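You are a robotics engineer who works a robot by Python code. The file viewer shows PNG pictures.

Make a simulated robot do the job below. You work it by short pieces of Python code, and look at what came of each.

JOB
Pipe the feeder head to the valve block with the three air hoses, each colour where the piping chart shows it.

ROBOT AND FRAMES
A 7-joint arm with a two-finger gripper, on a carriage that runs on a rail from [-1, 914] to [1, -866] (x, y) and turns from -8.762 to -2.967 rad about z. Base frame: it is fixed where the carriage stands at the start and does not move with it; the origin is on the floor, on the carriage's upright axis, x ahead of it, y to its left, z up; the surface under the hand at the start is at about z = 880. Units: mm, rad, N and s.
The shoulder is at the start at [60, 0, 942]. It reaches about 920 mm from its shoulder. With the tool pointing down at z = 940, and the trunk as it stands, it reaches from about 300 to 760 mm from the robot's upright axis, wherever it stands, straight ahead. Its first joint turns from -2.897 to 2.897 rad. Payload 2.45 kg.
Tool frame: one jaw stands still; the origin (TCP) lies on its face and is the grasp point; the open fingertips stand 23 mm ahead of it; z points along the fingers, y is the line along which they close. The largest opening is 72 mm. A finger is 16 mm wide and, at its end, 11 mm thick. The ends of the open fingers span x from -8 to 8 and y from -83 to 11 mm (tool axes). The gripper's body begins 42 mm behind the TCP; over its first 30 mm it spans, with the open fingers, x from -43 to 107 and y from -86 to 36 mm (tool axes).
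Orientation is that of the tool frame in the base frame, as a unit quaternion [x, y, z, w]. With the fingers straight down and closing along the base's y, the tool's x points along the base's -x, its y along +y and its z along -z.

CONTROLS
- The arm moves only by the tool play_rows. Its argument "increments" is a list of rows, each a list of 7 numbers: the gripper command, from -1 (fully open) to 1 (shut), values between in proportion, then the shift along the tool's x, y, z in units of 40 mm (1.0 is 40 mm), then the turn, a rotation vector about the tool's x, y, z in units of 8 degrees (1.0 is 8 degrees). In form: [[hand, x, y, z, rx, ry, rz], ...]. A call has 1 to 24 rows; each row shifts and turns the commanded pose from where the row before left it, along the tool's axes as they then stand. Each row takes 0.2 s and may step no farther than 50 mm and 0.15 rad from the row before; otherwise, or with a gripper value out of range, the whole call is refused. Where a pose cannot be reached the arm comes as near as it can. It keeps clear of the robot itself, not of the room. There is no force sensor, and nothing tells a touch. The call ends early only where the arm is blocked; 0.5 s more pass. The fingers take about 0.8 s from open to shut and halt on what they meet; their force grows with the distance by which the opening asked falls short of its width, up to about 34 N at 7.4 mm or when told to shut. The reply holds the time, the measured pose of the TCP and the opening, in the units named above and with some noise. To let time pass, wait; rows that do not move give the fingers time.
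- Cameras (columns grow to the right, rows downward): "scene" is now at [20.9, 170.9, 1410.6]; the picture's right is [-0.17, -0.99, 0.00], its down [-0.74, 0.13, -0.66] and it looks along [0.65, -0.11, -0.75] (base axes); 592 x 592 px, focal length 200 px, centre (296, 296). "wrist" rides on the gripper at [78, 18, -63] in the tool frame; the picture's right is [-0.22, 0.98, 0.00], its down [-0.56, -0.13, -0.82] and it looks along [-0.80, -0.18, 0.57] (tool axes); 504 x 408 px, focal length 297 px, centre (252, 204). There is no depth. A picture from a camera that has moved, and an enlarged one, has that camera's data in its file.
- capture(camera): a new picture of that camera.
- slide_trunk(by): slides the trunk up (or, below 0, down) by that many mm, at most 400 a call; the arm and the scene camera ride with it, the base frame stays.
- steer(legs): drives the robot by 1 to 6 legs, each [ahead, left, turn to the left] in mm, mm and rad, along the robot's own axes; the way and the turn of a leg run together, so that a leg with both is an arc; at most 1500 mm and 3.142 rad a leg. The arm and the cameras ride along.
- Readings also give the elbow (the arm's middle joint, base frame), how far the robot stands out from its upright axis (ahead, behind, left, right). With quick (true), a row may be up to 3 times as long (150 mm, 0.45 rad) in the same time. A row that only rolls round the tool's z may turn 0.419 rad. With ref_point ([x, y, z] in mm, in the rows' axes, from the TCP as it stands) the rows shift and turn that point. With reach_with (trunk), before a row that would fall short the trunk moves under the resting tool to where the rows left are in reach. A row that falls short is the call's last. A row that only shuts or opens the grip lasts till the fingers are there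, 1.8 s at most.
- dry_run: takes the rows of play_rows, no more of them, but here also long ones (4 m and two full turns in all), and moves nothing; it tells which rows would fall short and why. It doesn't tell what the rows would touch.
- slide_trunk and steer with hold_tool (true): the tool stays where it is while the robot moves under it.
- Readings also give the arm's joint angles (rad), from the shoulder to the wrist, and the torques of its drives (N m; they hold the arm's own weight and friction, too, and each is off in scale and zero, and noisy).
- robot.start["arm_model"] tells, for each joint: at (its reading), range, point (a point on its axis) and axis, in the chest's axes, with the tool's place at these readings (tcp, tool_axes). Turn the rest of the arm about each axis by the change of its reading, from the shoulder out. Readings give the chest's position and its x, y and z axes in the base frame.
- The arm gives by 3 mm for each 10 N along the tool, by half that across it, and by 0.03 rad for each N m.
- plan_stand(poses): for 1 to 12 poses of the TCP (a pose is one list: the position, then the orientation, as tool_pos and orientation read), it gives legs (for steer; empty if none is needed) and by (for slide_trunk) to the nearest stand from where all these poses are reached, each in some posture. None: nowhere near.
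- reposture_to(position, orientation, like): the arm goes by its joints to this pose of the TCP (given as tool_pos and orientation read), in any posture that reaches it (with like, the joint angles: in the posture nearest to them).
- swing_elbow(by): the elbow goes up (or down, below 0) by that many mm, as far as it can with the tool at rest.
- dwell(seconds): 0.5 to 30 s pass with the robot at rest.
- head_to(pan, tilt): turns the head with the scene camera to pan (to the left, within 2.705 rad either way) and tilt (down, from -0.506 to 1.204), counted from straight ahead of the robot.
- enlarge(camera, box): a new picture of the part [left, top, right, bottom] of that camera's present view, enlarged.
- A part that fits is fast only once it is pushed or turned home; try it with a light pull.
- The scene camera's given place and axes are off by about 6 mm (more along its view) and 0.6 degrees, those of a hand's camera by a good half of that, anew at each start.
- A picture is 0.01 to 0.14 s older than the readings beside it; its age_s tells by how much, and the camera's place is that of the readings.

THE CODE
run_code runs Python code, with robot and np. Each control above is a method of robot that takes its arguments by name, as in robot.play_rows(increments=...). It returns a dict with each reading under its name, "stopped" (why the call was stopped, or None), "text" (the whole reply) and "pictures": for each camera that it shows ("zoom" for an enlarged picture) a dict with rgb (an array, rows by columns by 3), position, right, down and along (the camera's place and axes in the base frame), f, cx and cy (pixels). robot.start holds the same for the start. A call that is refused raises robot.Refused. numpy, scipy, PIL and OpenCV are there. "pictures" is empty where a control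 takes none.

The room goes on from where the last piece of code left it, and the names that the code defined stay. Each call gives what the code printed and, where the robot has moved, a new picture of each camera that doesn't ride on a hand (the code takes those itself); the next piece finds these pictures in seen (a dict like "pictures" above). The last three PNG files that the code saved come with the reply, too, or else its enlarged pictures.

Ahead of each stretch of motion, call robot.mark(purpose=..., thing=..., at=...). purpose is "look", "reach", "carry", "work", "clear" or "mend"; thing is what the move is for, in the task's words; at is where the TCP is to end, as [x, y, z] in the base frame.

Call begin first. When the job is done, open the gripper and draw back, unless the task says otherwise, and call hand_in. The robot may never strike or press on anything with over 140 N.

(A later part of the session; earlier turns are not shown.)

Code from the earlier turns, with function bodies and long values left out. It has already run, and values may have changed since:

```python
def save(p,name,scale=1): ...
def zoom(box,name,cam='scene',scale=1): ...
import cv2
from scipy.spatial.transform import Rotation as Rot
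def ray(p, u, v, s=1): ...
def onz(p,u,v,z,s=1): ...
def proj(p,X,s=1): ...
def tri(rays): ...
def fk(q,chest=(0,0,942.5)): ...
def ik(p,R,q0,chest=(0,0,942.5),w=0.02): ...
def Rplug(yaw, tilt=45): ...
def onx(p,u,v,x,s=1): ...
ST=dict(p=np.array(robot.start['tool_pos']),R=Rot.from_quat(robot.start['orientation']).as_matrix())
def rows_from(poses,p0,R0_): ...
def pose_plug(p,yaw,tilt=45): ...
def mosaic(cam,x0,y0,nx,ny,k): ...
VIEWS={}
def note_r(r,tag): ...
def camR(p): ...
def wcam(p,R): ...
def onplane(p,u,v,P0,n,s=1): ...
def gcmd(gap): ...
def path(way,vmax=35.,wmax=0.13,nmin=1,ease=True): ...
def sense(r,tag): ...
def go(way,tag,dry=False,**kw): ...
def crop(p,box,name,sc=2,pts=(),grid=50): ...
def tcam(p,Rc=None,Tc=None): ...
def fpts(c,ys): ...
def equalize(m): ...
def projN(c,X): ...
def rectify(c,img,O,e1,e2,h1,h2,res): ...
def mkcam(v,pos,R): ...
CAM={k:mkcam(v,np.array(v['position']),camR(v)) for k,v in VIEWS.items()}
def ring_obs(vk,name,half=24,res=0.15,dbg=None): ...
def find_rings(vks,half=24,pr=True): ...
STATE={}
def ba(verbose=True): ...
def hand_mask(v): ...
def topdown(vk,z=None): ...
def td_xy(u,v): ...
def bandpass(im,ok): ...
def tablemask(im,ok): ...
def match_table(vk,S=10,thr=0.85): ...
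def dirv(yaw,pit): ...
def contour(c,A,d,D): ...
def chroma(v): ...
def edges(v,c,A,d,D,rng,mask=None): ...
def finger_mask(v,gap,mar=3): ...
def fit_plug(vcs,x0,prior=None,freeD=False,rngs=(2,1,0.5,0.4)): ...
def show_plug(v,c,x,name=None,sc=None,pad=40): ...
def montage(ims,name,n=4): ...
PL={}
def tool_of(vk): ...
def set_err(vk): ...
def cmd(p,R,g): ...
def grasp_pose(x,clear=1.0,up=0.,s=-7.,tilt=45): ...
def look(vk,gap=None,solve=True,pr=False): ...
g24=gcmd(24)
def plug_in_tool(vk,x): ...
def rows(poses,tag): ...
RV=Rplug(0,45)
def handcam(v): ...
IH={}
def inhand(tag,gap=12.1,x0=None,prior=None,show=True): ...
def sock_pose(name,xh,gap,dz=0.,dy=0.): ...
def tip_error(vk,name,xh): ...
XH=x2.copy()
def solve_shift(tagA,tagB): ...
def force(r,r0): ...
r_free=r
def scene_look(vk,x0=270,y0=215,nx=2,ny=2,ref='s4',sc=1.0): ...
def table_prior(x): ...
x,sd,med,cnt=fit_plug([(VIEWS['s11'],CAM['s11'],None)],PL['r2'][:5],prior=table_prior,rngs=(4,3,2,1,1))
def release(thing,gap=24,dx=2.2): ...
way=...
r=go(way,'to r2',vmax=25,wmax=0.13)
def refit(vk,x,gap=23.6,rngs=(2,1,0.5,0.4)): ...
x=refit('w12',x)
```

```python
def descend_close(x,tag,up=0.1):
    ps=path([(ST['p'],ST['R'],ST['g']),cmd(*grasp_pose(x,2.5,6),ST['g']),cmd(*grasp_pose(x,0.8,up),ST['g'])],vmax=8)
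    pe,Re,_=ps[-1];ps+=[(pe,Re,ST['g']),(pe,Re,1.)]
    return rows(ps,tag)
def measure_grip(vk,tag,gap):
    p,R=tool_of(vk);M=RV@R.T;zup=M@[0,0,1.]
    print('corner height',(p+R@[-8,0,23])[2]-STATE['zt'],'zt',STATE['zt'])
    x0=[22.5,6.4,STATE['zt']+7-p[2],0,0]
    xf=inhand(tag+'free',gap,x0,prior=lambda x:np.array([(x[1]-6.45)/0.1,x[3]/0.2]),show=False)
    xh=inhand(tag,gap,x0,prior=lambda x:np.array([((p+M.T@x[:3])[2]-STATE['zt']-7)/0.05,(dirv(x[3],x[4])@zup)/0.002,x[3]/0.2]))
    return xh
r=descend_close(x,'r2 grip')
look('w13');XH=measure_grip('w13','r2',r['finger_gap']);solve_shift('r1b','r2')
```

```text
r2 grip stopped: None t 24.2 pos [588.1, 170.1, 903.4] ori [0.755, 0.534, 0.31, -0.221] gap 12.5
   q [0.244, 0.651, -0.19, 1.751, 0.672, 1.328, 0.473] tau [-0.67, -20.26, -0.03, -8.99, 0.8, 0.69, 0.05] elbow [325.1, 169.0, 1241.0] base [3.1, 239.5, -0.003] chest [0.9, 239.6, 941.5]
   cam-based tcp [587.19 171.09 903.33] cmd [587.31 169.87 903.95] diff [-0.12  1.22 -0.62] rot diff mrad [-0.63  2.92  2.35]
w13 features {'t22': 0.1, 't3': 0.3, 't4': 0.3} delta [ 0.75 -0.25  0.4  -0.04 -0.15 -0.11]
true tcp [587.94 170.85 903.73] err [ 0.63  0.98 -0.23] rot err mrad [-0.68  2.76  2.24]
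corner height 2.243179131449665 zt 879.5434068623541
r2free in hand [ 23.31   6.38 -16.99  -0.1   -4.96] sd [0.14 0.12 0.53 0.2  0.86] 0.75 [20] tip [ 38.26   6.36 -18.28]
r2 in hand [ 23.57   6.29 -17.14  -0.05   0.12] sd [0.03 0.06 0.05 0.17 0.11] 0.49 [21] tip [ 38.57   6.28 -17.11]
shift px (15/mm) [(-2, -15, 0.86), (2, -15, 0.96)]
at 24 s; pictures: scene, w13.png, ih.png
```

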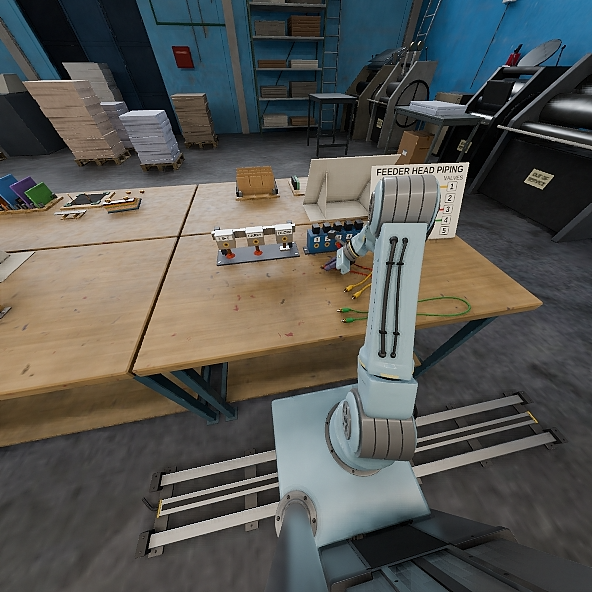

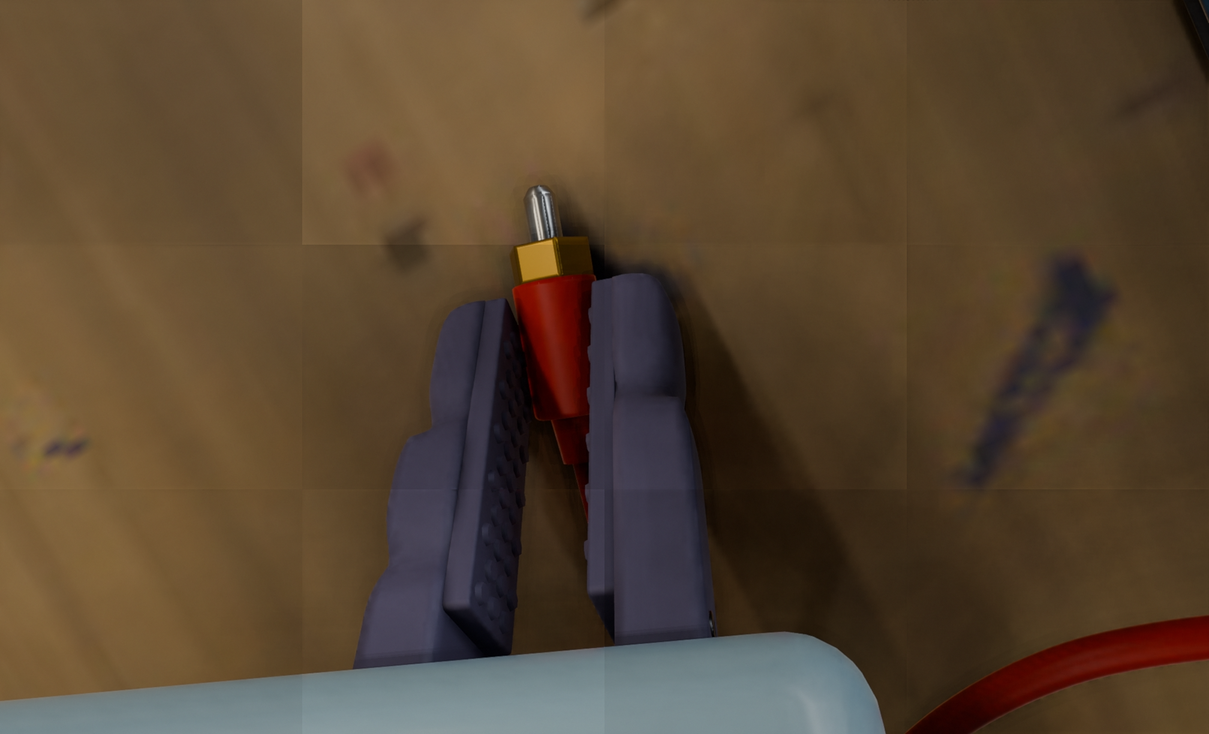

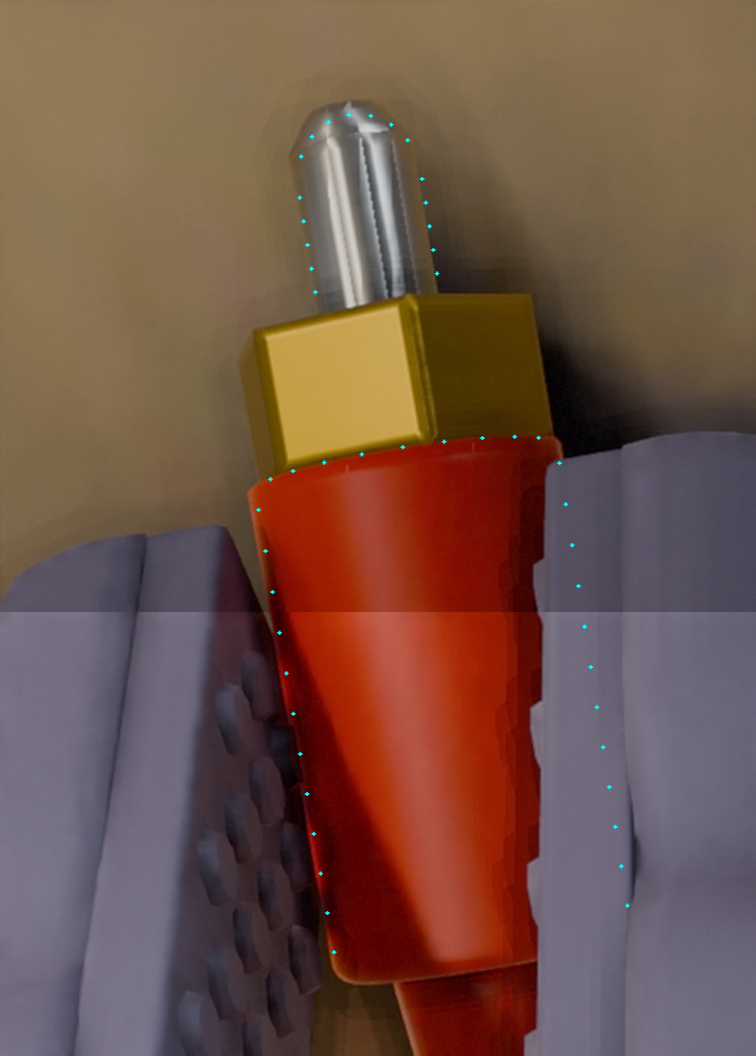

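```python
XH[3:5]=0
p,R=tool_of('w13');pe,Re=sock_pose('CARRY',XH,6)
ST['ep']=np.array([0.5,1.5,-1.2]);ST['eR']=Rot.from_rotvec([0.002,0.002,0.003]).as_matrix()
way=[cmd(p+[0,6,22],R,1),cmd((585,270,960),Rplug(55),1),cmd((592,385,982),Rplug(22),1),cmd(pe+[-22,-3,0],Rplug(3),1),cmd(pe+[-8,0,0],Re,1),cmd(pe,Re,1)]
print(go(way,'',dry=True,vmax=28,wmax=0.12))
robot.mark(purpose='carry',thing='red air hose, plug to CARRY',at=[float(a) for a in sock_pose('CARRY',XH,-9)[0]])
r=go(way,'r2 to CARRY',vmax=28,wmax=0.12)
look('w14',pr=True);tip_error('w14','CARRY',XH)
inhand('r2c',r['finger_gap'],x0=XH[:5],prior=lambda x:np.array([(x[2]-XH[2])/0.05,x[4]/0.1,x[3]/0.2]),show=False);solve_shift('r2','r2c')
scene_look('s14',250,215)
```

```text
(14, 'every row is in reach')
r2 to CARRY stopped: None t 27.6 pos [639.8, 438.0, 988.7] ori [0.924, 0.001, 0.383, 0.0] gap 12.5
   q [-1.091, 0.677, -1.023, 1.778, 0.955, 0.363, 2.553] tau [-0.08, -17.48, -4.55, -9.73, 0.49, -0.38, 0.08] elbow [210.5, 466.3, 1249.0] base [3.1, 239.5, -0.003] chest [0.7, 239.5, 941.4]
   cam-based tcp [640.03 438.34 988.88] cmd [639.31 436.94 989.93] diff [ 0.72  1.39 -1.05] rot diff mrad [0.74 2.08 4.6 ]
w14 CARRY [886.3  241.78] r 10.01 [ 0.01 -0.03] 0.020 120 [684.92 444.9  971.4 ]
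w14 features {'CARRY': 0.1, 't2': 0.3, 't21': 0.5, 't30': 0.4, 't38': 0.1, 't39': 0.5, 't40': 0.1} delta [-0.84 -0.12  0.38  0.12 -0.06  0.52]
true tcp [639.33 438.3  989.06] err [ 0.02  1.36 -0.87] rot err mrad [0.75 2.47 5.31]
tip minus socket [-7.08 -0.19  0.53] yaw 0.13 pitch -0.03
r2c in hand [ 23.61   6.51 -17.14   0.08  -0.01] sd [0.04 0.04 0.05 0.18 0.1 ] 0.27 [18] tip [ 38.61   6.53 -17.14]
shift px (15/mm) [(1, 1, 0.9), (0, -2, 0.95)]
s14 features 26 [-0.17  0.08  0.07 -0.02 -0.02 -0.01]
at 29 s; pictures: scene, w14.png, s14.png
```

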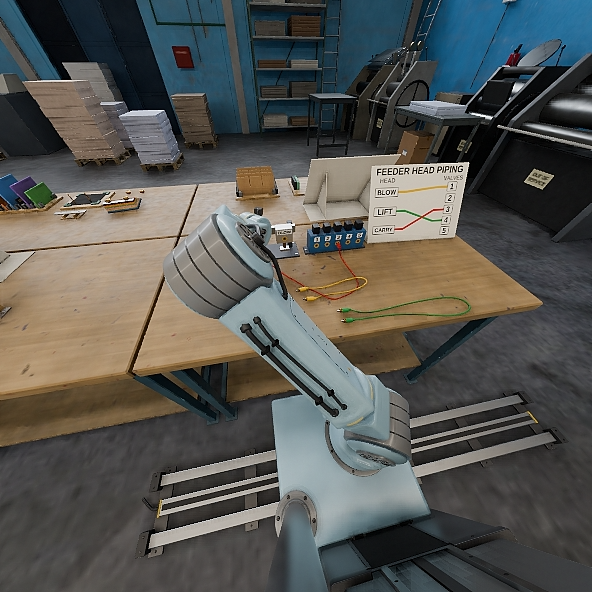

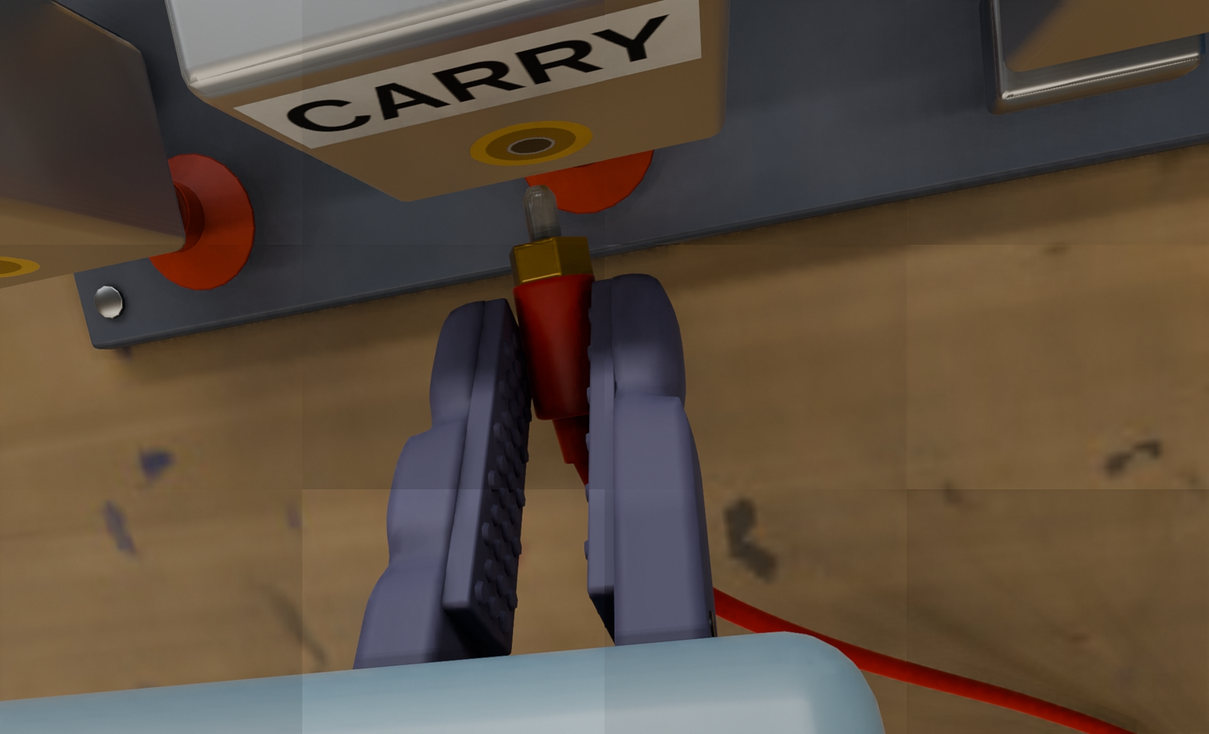

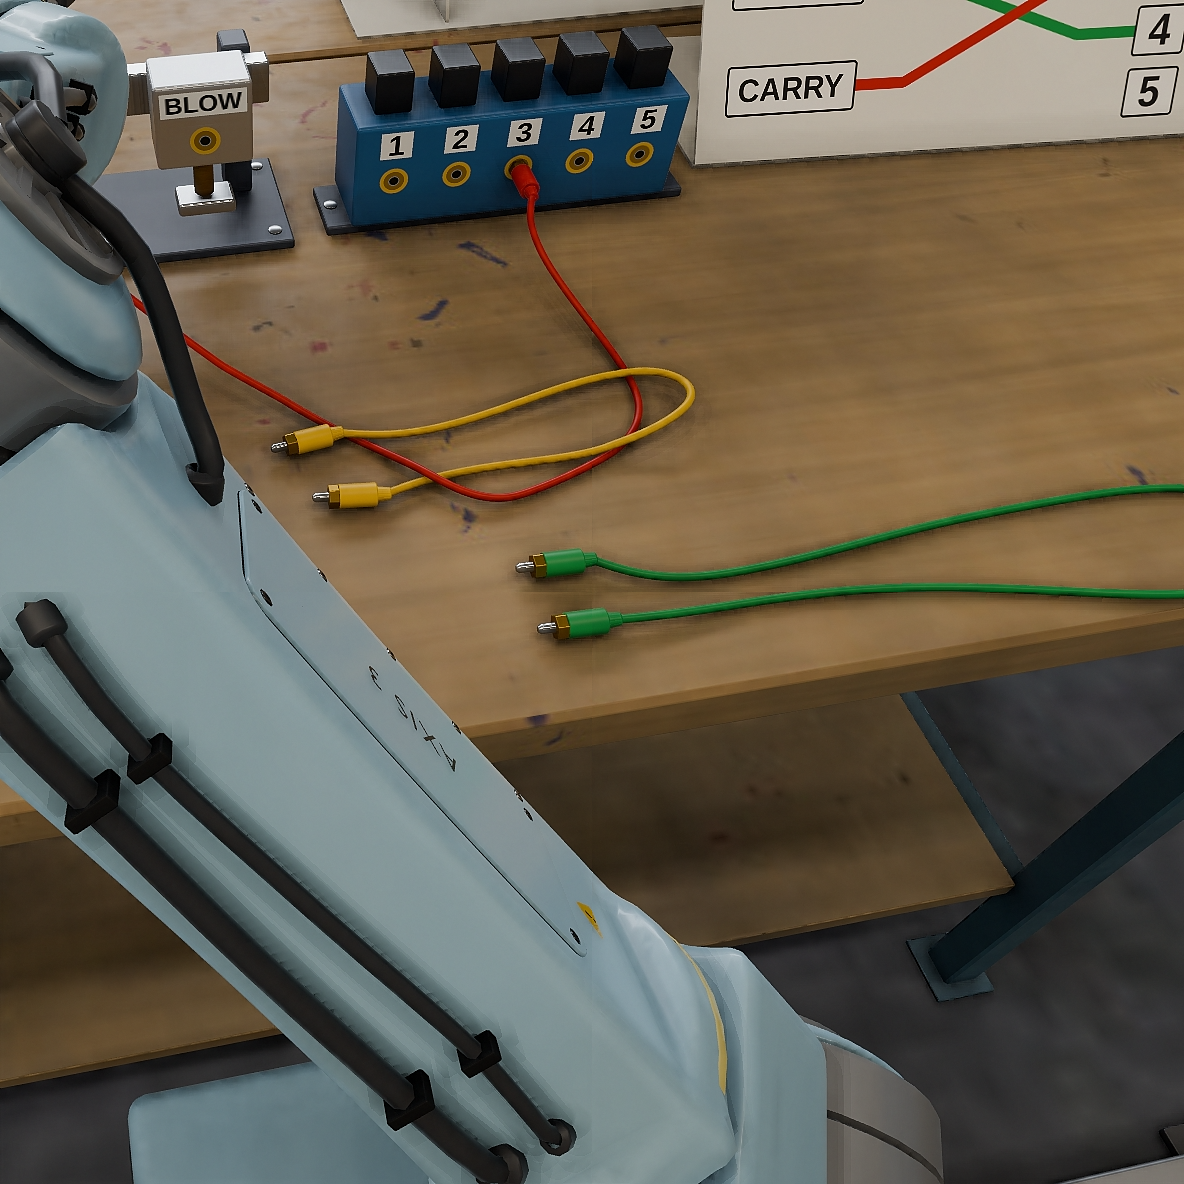

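```python
def push_home(name,xh,thing,tag,depth=-17.):
    robot.mark(purpose='work',thing=thing,at=[float(a) for a in sock_pose(name,xh,-9)[0]])
    way=[cmd(*sock_pose(name,xh,2.5),1),cmd(*sock_pose(name,xh,depth),1)]
    return go(way,tag,vmax=4)
XH[1]=6.45;r_free=r
r=push_home('CARRY',XH,'red air hose, push plug home in CARRY','r2 push');force(r,r_free)
look('w15');tip_error('w15','CARRY',XH)
zoom([170,70,275,155],'a.png','wrist',2);
```

```text
r2 push stopped: None t 30.9 pos [657.4, 437.9, 989.1] ori [0.928, -0.002, 0.373, 0.001] gap 12.5
   q [-1.056, 0.728, -1.04, 1.703, 0.915, 0.45, 2.578] tau [1.56, -18.69, -6.86, -20.54, 1.6, -2.36, 0.12] elbow [227.8, 475.4, 1232.4] base [3.1, 239.5, -0.003] chest [-1.0, 241.1, 941.9]
   cam-based tcp [657.16 438.51 988.61] cmd [663.36 437.05 989.39] diff [-6.2   1.46 -0.78] rot diff mrad [ 0.62 21.36  0.87]
force by the hand about [25.52  6.84  4.28]
w15 features {'t2': 0.5, 't21': 0.4, 't38': 0.2, 't39': 0.3, 't40': 0.2, 't64': 0.5} delta [-1.11  0.13  0.21 -0.08  0.21  0.26]
true tcp [656.05 438.63 988.82] err [-7.31  1.58 -0.57] rot err mrad [ 0.43 21.59  1.04]
tip minus socket [ 9.07  0.11 -0.43] yaw -0.24 pitch -1.10
at 34 s; pictures: scene, w15.png, a.png
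```

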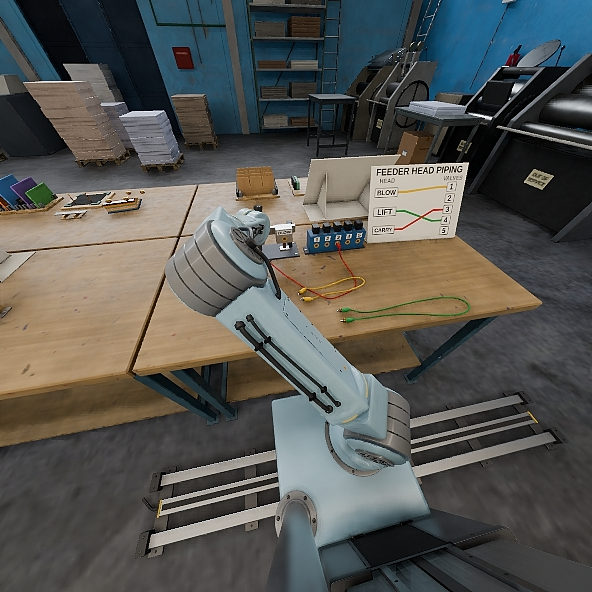

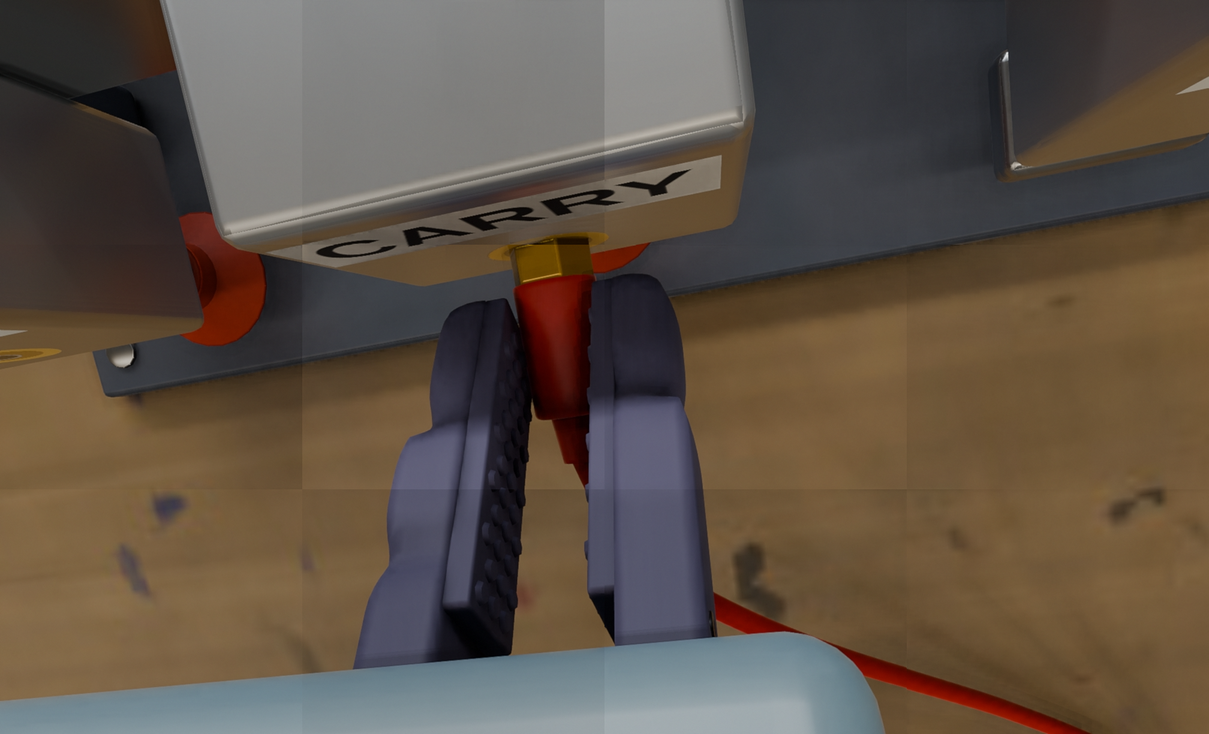

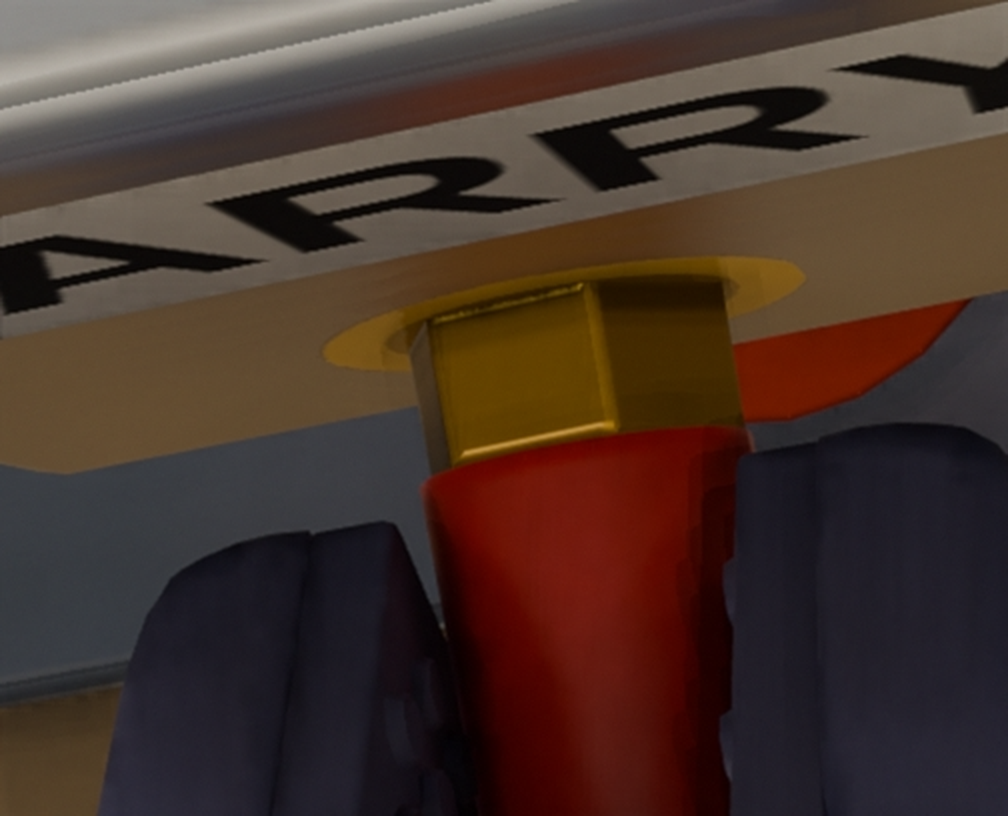

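```python
robot.mark(purpose='work',thing='red air hose, light pull on the plug in CARRY',at=[656,438,989])
r=go([(ST['p']+[-9.5,0,0],ST['R'],1)],'r2 pull',vmax=5);force(r,r_free)
look('w16');tip_error('w16','CARRY',XH)
zoom([170,70,275,155],'a.png','wrist',1);
scene_look('s16',270,240,1,1,sc=2)
```

```text
r2 pull stopped: None t 34.4 pos [657.1, 437.9, 988.6] ori [0.925, -0.002, 0.381, 0.001] gap 12.5
   q [-1.059, 0.714, -1.028, 1.721, 0.941, 0.408, 2.566] tau [0.02, -19.77, -5.58, -9.3, 0.28, -0.52, 0.05] elbow [227.7, 469.5, 1235.7] base [3.1, 239.6, -0.003] chest [-1.4, 241.2, 941.5]
   cam-based tcp [656.1  439.73 988.64] cmd [653.86 437.05 989.39] diff [ 2.23  2.68 -0.75] rot diff mrad [1.93 4.74 1.94]
force by the hand about [-5.7  -1.98  4.18]
w16 features {'t2': 0.4, 't21': 0.2, 't38': 0.1, 't39': 0.1, 't40': 0.1, 't64': 0.6} delta [-0.4  -0.91 -0.23 -0.52  0.16  0.13]
true tcp [655.7  438.82 988.42] err [ 1.83  1.77 -0.97] rot err mrad [1.41 4.9  2.07]
tip minus socket [ 8.88  0.15 -0.18] yaw -0.19 pitch -0.14
s16 features 20 [-0.28  0.06  0.05  0.04 -0.11 -0.11]
at 34 s; pictures: scene, w16.png, a.png, s16.png
```

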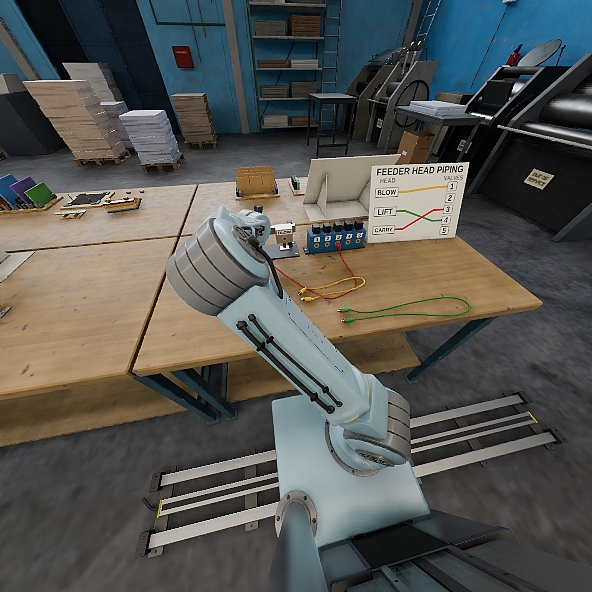

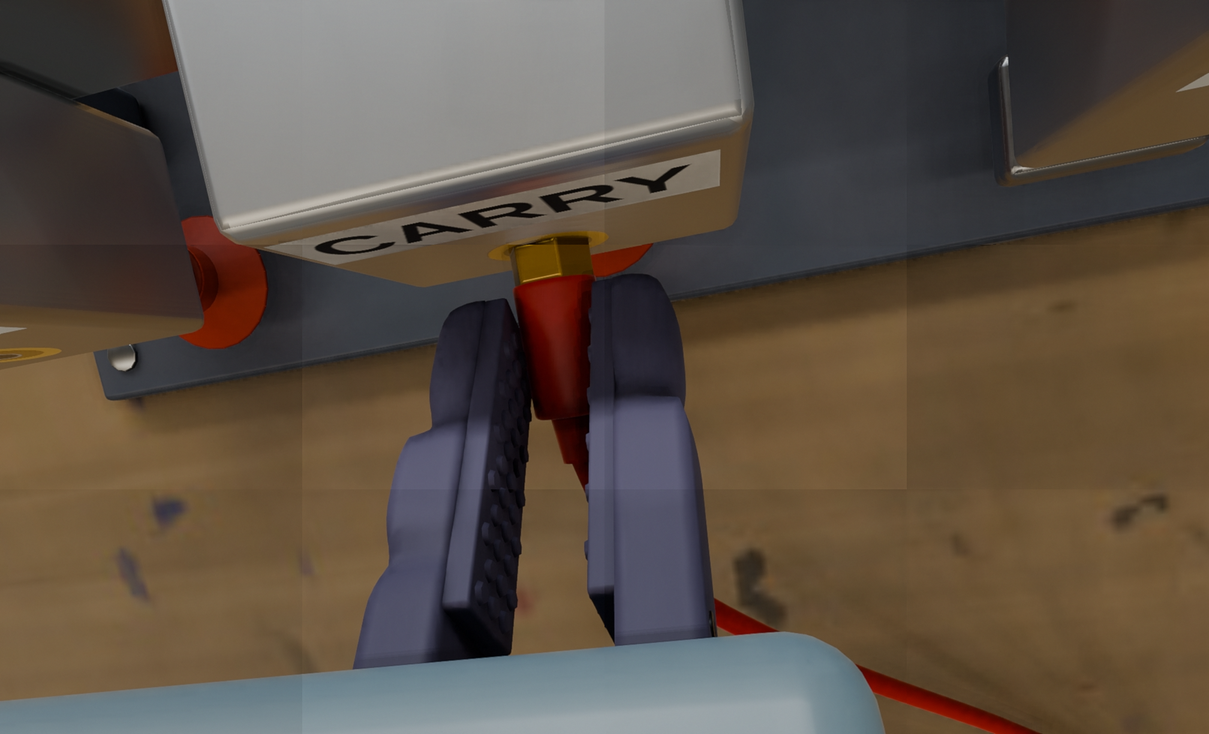

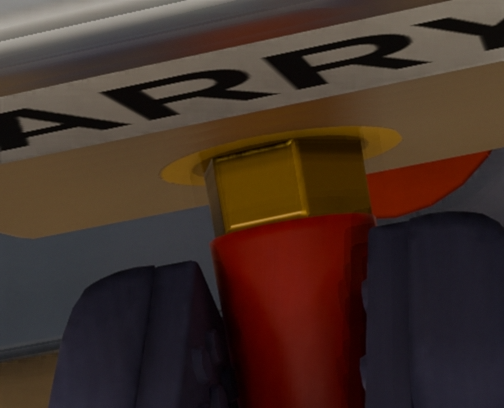

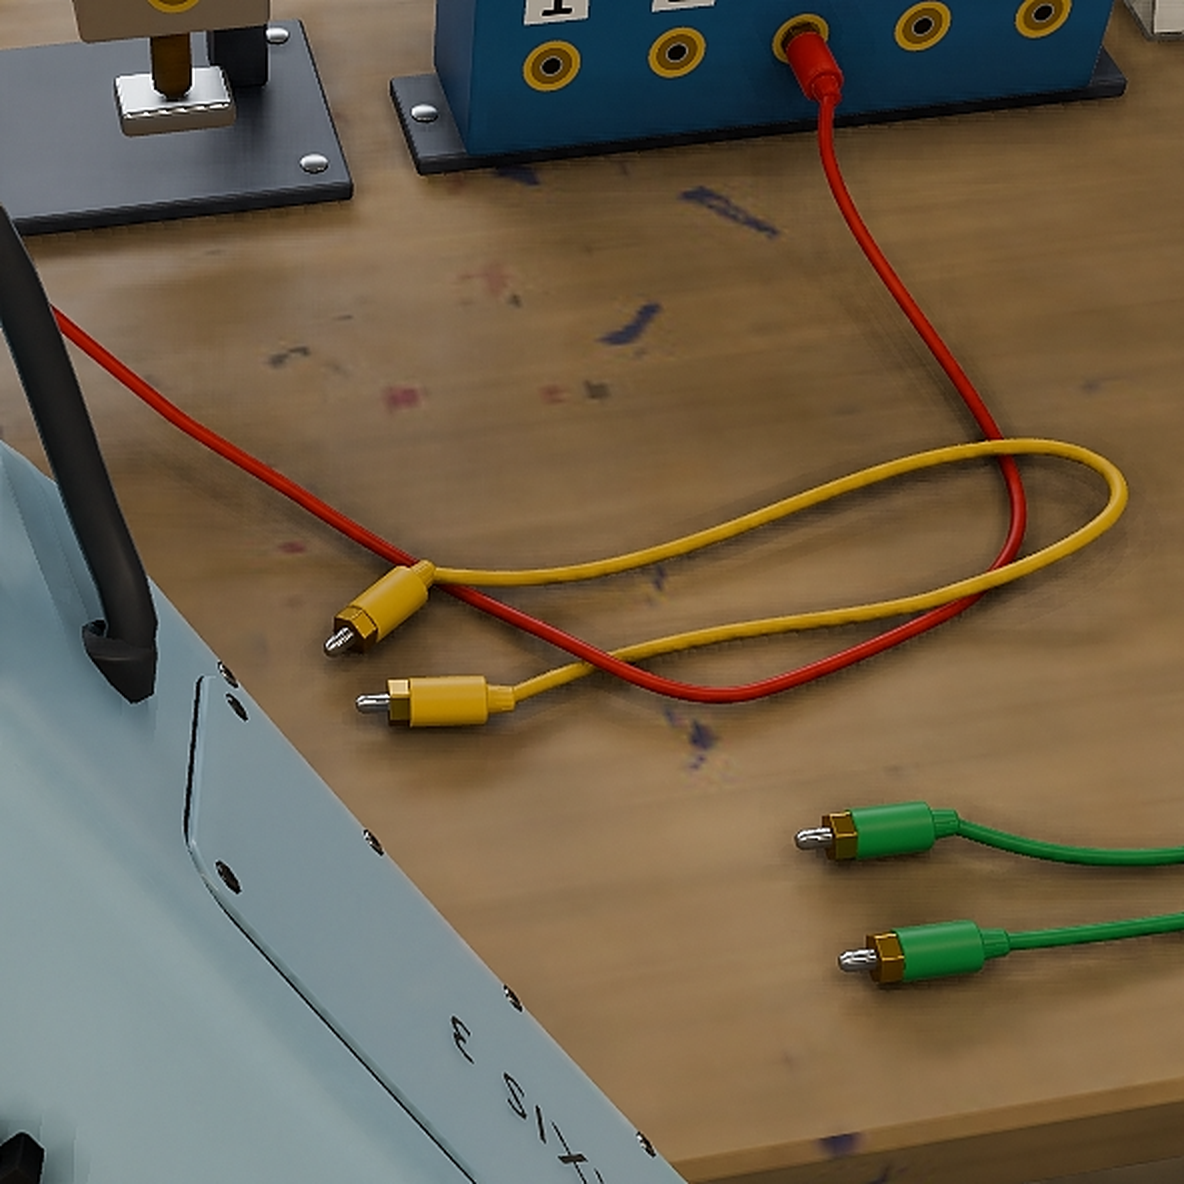

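```python
v=VIEWS['s16'];c=CAM['s16'];ims=[]
def soft_prior(x): return np.array([(x[2]-STATE['zt']-7)/0.1,x[4]/5])
for n,(a,b) in dict(y1=((362,620),(413,580)),y2=((410,702),(485,701)),g1=((852,834),(930,826)),g2=((900,955),(980,946))).items():
    A=onz(c,*a,STATE['zt']+7,2);B=onz(c,*b,STATE['zt']+7,2)
    x,sd,med,cnt=fit_plug([(v,c,None)],list(A)+[np.degrees(np.arctan2(*(A-B)[1::-1])),0],prior=soft_prior if n=='y1' else table_prior,rngs=(2,1.5,1,1));print(n,x[:5],sd[:5],med,cnt)
    PL[n]=x;ims.append(show_plug(v,c,x,pad=20))
montage(ims,'a.png',2)
print([onz(c,*a,STATE['zt']+3,2) for a in ((60,320),(180,420),(410,562),(600,660),(720,695),(960,605),(1020,520),(1125,495))])
```

```text
y1 [475.12 312.36 886.46 128.53  -0.96] [0.32 0.34 0.1  2.19 3.75] 0.9541809478464911 [47]
y2 [442.88 304.84 886.46  84.31   0.01] [0.14 0.18 0.1  0.61 0.3 ] 1.1653673879460449 [47]
g1 [374.48 196.07 886.45  88.19  -0.01] [0.11 0.13 0.1  0.46 0.3 ] 0.3260606275648994 [49]
g2 [334.21 197.31 886.45  88.39  -0.03] [0.1  0.11 0.1  0.4  0.3 ] 0.38060572244029955 [49]
[array([631.85, 385.4 , 882.45]), array([575.91, 352.67, 882.45]), array([500.63, 292.61, 882.45]), array([451.65, 245.79, 882.45]), array([432.3 , 214.97, 882.45]), array([453.63, 133.67, 882.45]), array([484.4 , 102.54, 882.45]), array([488.95,  66.05, 882.45])]
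at 34 s; pictures: a.png
```

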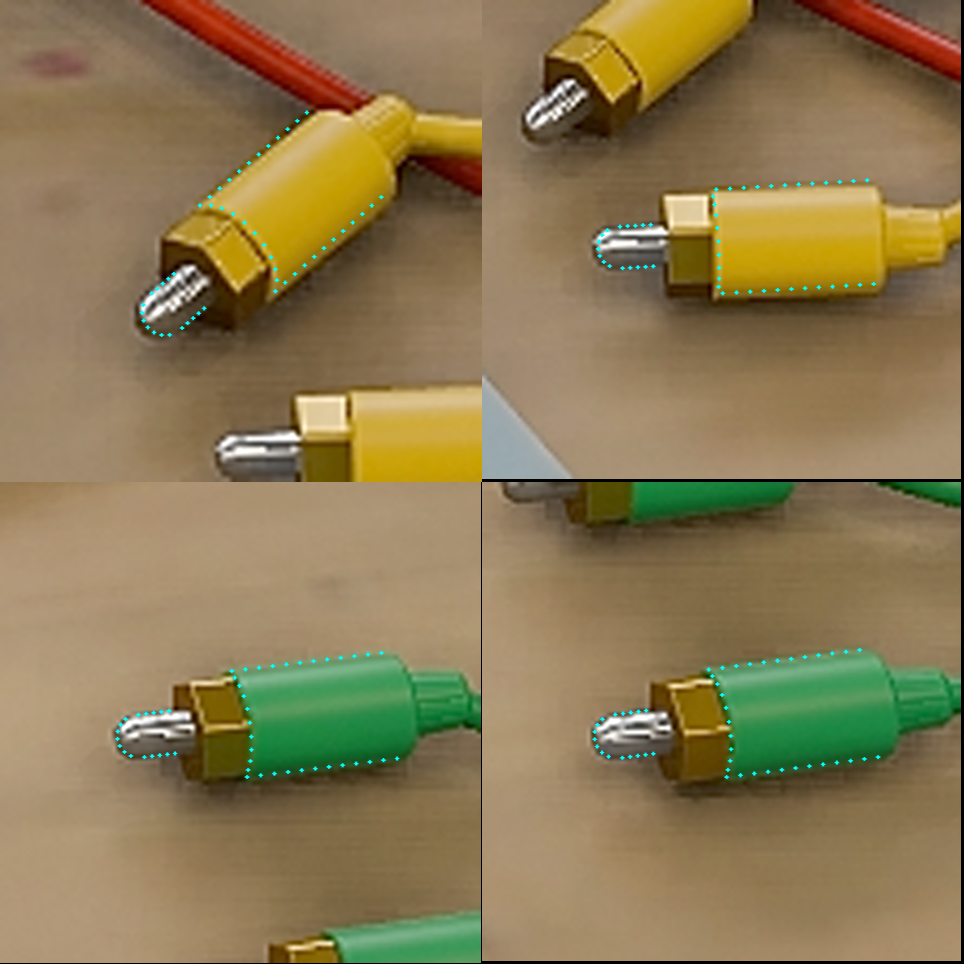

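```python
x=PL['y1']
release('red air hose, plug in CARRY',dx=1.8)
ST['ep']=np.array([0.3,1.2,-0.8]);ST['eR']=Rot.from_rotvec([0.001,0.002,0.002]).as_matrix()
way=[(ST['p']+[-14,0,18],ST['R'],g24),cmd((575,385,1010),Rplug(45),g24),cmd((520,320,975),Rplug(100),g24),cmd(*grasp_pose(x,4,42),g24),cmd(*grasp_pose(x,3.5,20),g24)]
print(go(way,'',dry=True,vmax=30,wmax=0.14))
robot.mark(purpose='reach',thing='yellow air hose, first plug',at=[float(a) for a in grasp_pose(x)[0]])
r=go(way,'to y1',vmax=30,wmax=0.14)
look('w17')
scene_look('s17',270,240,1,1,sc=1.7)
```

```text
release None 23.5 [651.8, 435.1, 1001.9]
(19, 'every row is in reach')
to y1 stopped: None t 39.9 pos [497.3, 302.0, 922.2] ori [0.4, 0.832, 0.168, -0.345] gap 23.5
   q [0.035, 0.611, -0.066, 1.749, 0.058, 1.716, -0.007] tau [-0.59, -19.33, -0.33, -8.42, 0.66, 0.69, 0.09] elbow [323.5, 229.4, 1251.7] base [3.1, 239.5, -0.003] chest [-1.7, 240.9, 941.7]
   cam-based tcp [497.59 302.07 921.68] cmd [497.31 299.77 923.16] diff [ 0.28  2.3  -1.48] rot diff mrad [7.03 1.82 4.3 ]
w17 features {'t2': 0.2, 't75': 0.6} delta [ 0.11 -0.67  0.47 -0.06 -0.14  0.23]
true tcp [497.7  301.4  922.15] err [ 0.39  1.63 -1.02] rot err mrad [6.97 1.68 4.53]
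s17 features 18 [ 0.01  0.05 -0.14  0.08 -0.06 -0.17]
at 40 s; pictures: scene, w17.png, s17.png
```

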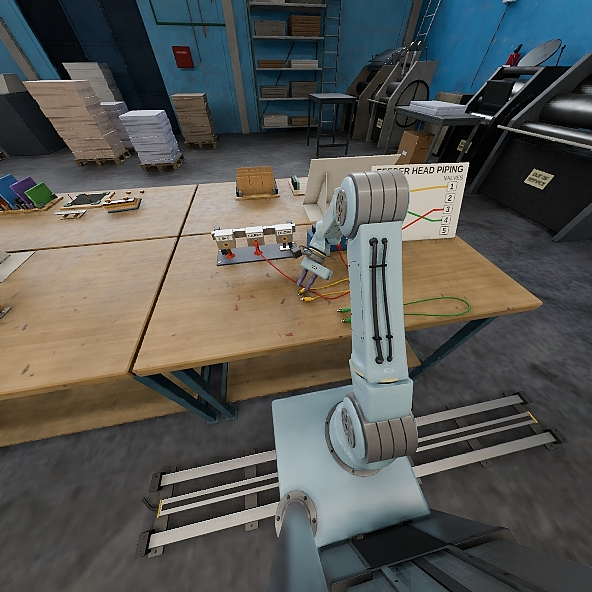

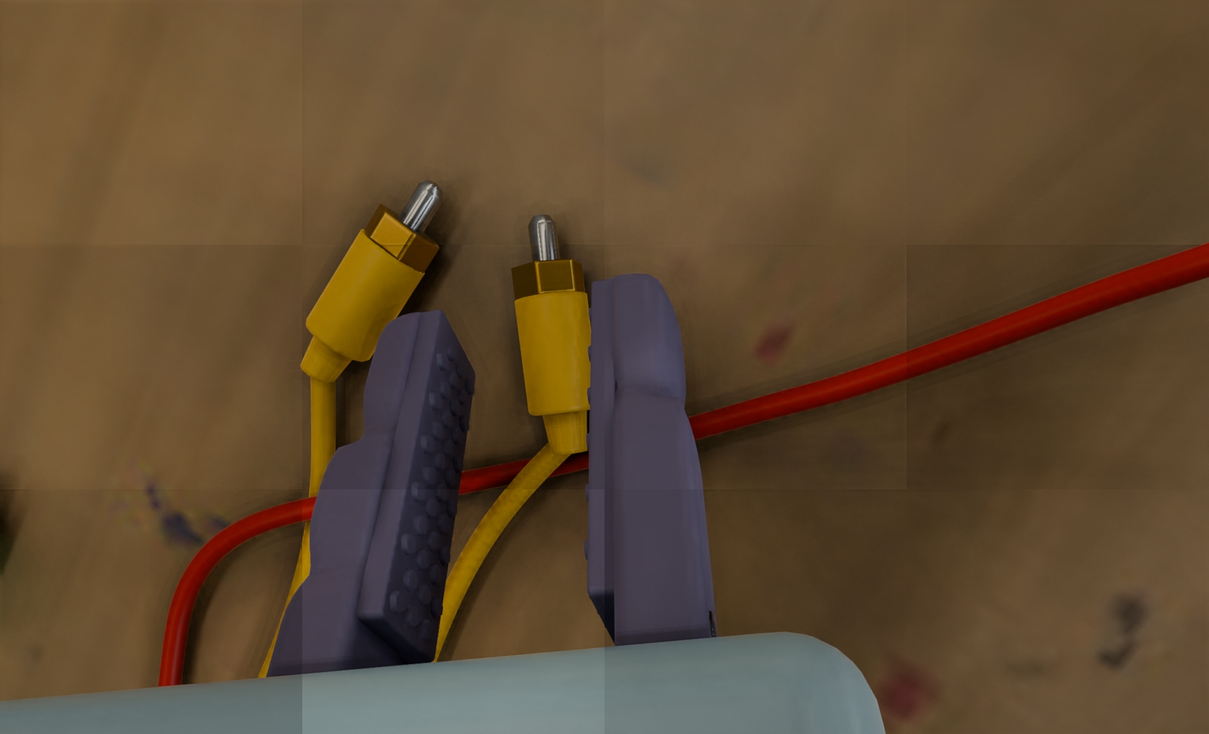

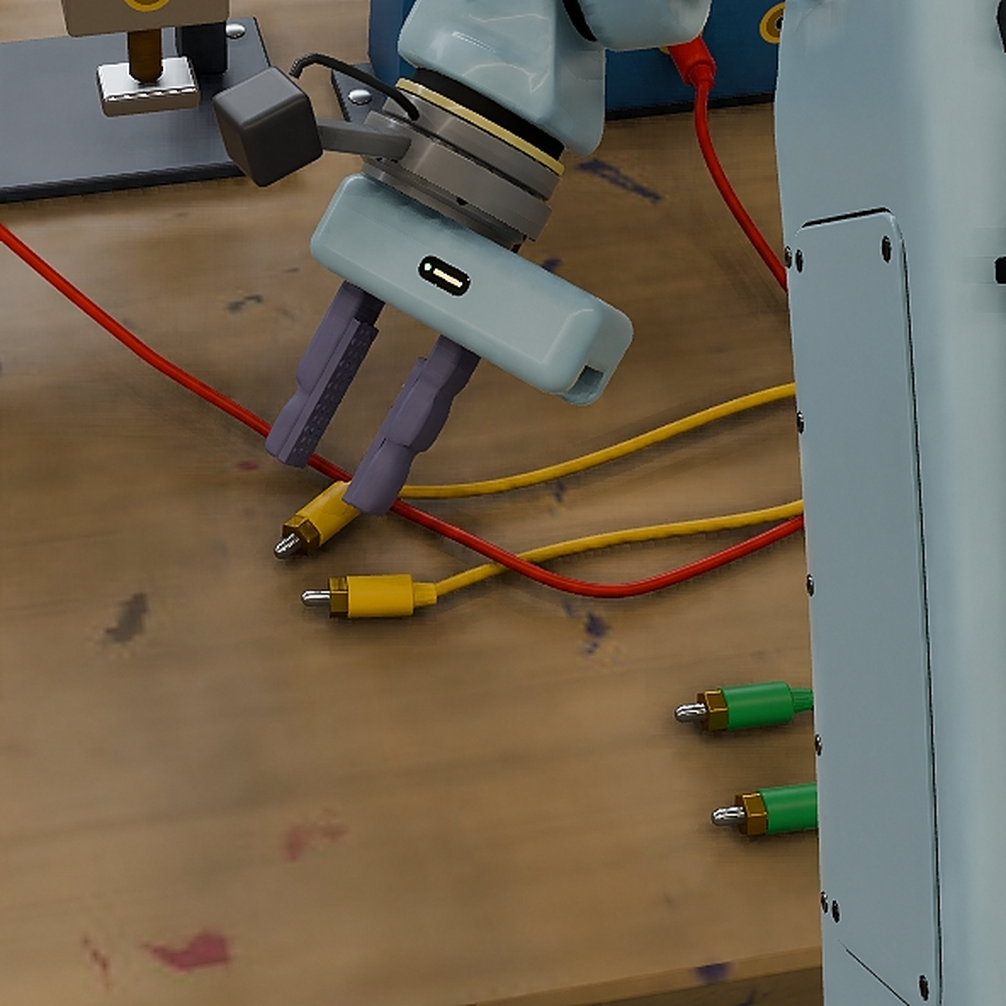

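```python
LW=[0.15]
def chroma(v):
    if v.get('lw')!=LW[0]:
        l=np.log(v['rgb'].astype(np.float32)+12);m=l.mean(-1,keepdims=True);v['ch']=cv2.GaussianBlur(np.concatenate([l-m,LW[0]*l[...,:2].mean(-1,keepdims=True)],-1),(0,0),0.8);v['lw']=LW[0]
    return v['ch']
LW[0]=1.0
vcs=[(VIEWS['w17'],CAM['w17'],finger_mask(VIEWS['w17'],23.5)),(VIEWS['s16'],CAM['s16'],None)]
ims=[]
for n in ('y1','y2'):
    x,sd,med,cnt=fit_plug(vcs,PL[n][:5],prior=lambda x:np.array([(x[2]-STATE['zt']-7)/0.3,x[4]/8]),rngs=(2,1,0.6,0.5));print(n,x[:5],x[2]-STATE['zt'],sd[:5],med,cnt);PL[n]=x
    ims+=[show_plug(v,c,x,pad=20) for v,c,m in vcs]
montage(ims,'a.png',2)
```

```text
y1 [474.24 312.91 886.74 126.01  -1.95] 7.317012528569649 [0.04 0.05 0.1  0.15 0.47] 0.836844447437709 [32, 43]
y2 [442.3  305.46 886.47  82.58  -0.31] 7.044795085686019 [0.04 0.04 0.07 0.16 0.3 ] 0.4651903079697459 [43, 47]
at 40 s; pictures: a.png
```

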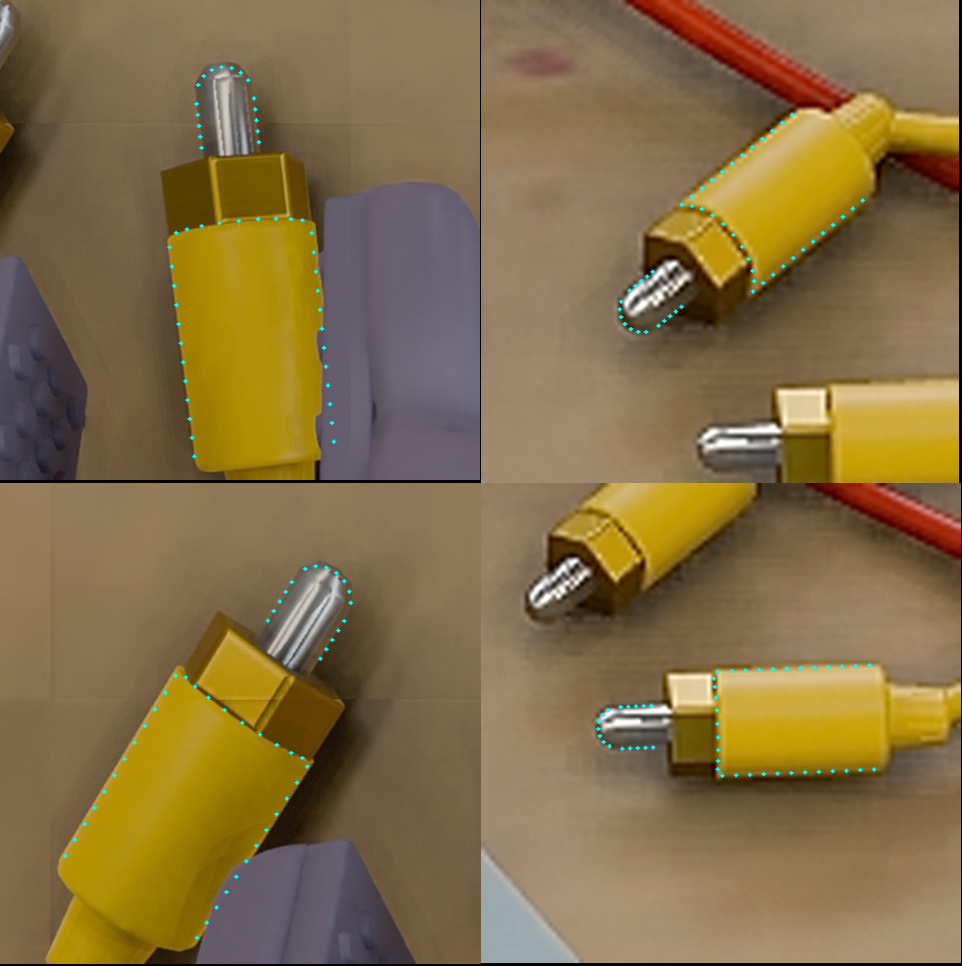

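```python
x=PL['y1']
r=descend_close(x,'y1 grip',up=0.0)
look('w18');scene_look('s18',270,240,1,1,sc=1.7)
def measure_grip2(vk,sk,tag,gap,x,pit_sd=3.,h_sd=0.3):
    p,R=tool_of(vk);M=RV@R.T
    print('corner height',(p+R@[-8,0,23])[2]-STATE['zt'],'zt',STATE['zt'])
    v=mosaic('wrist',186,66,1,2,6);c=handcam(v);m=finger_mask(v,gap,2)
    cs=CAM[sk];csh=mkcam(VIEWS[sk],M@(cs['position']-p),M@np.c_[cs['right'],cs['down'],cs['along']])
    # fingers hide the plug's body in the scene view
    ms=np.ones(VIEWS[sk]['rgb'].shape[:2],np.uint8)
    for y0,y1 in ((0,14),(-gap,-gap-14)):
        box=np.array([RV@np.array([a,b,d_]) for a in(-9,9) for b in (y0,y1) for d_ in (-40,24)])
        if y0==0 and csh['position'][1]>0: continue
        cv2.fillConvexPoly(ms,cv2.convexHull(np.round(projN(csh,box)[0]).astype(np.int32)),0)
    zup=M@[0,0,1.];A=M@(x[:3]-p)
    pr=lambda y:np.array([((p+M.T@y[:3])[2]-x[2])/h_sd,(np.degrees(dirv(y[3],y[4])@zup)-x[4])/pit_sd,y[3]/0.2])
    xh,sd,med,cnt=fit_plug([(v,c,m),(VIEWS[sk],csh,ms)],[A[0],6.4,A[2],0,x[4]],prior=pr,rngs=(1.2,0.6,0.4,0.3))
    print(tag,'in hand',xh[:5],'sd',sd[:5],round(med,2),cnt,'tip',xh[:3]+dirv(xh[3],xh[4])*15,'height',(p+M.T@xh[:3])[2]-STATE['zt'])
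    IH[tag]=(v,xh);montage([show_plug(v,c,xh,sc=1.0,pad=70),show_plug(VIEWS[sk],csh,xh,sc=8,pad=20)],'ih.png',2)
    return xh
XH=measure_grip2('w18','s18','y1',r['finger_gap'],x)
```

```text
y1 grip stopped: None t 41.7 pos [495.8, 299.6, 902.8] ori [0.421, 0.823, 0.172, -0.341] gap 12.0
   q [0.03, 0.627, -0.087, 1.792, 0.122, 1.639, 0.014] tau [-0.56, -19.22, 0.01, -8.3, 0.5, 0.75, 0.01] elbow [327.9, 231.6, 1249.3] base [3.1, 239.5, -0.003] chest [-1.7, 240.9, 941.7]
   cam-based tcp [492.7  298.47 902.98] cmd [493.63 297.33 903.35] diff [-0.93  1.14 -0.37] rot diff mrad [4.11 4.98 2.24]
w18 features {} delta None
true tcp [492.7  298.47 902.98] err [-0.93  1.14 -0.37] rot err mrad [4.11 4.98 2.24]
s18 features 16 [-0.03  0.04  0.01 -0.03 -0.01  0.03]
corner height 1.6307520826461541 zt 879.4271925658734
y1 in hand [ 21.8    6.02 -14.     1.31  -0.12] sd [0.04 0.05 0.13 0.24 0.38] 0.6 [25, 26] tip [ 36.8    6.36 -14.04] height 9.568591577546044
at 42 s; pictures: scene, w18.png, s18.png, ih.png
```

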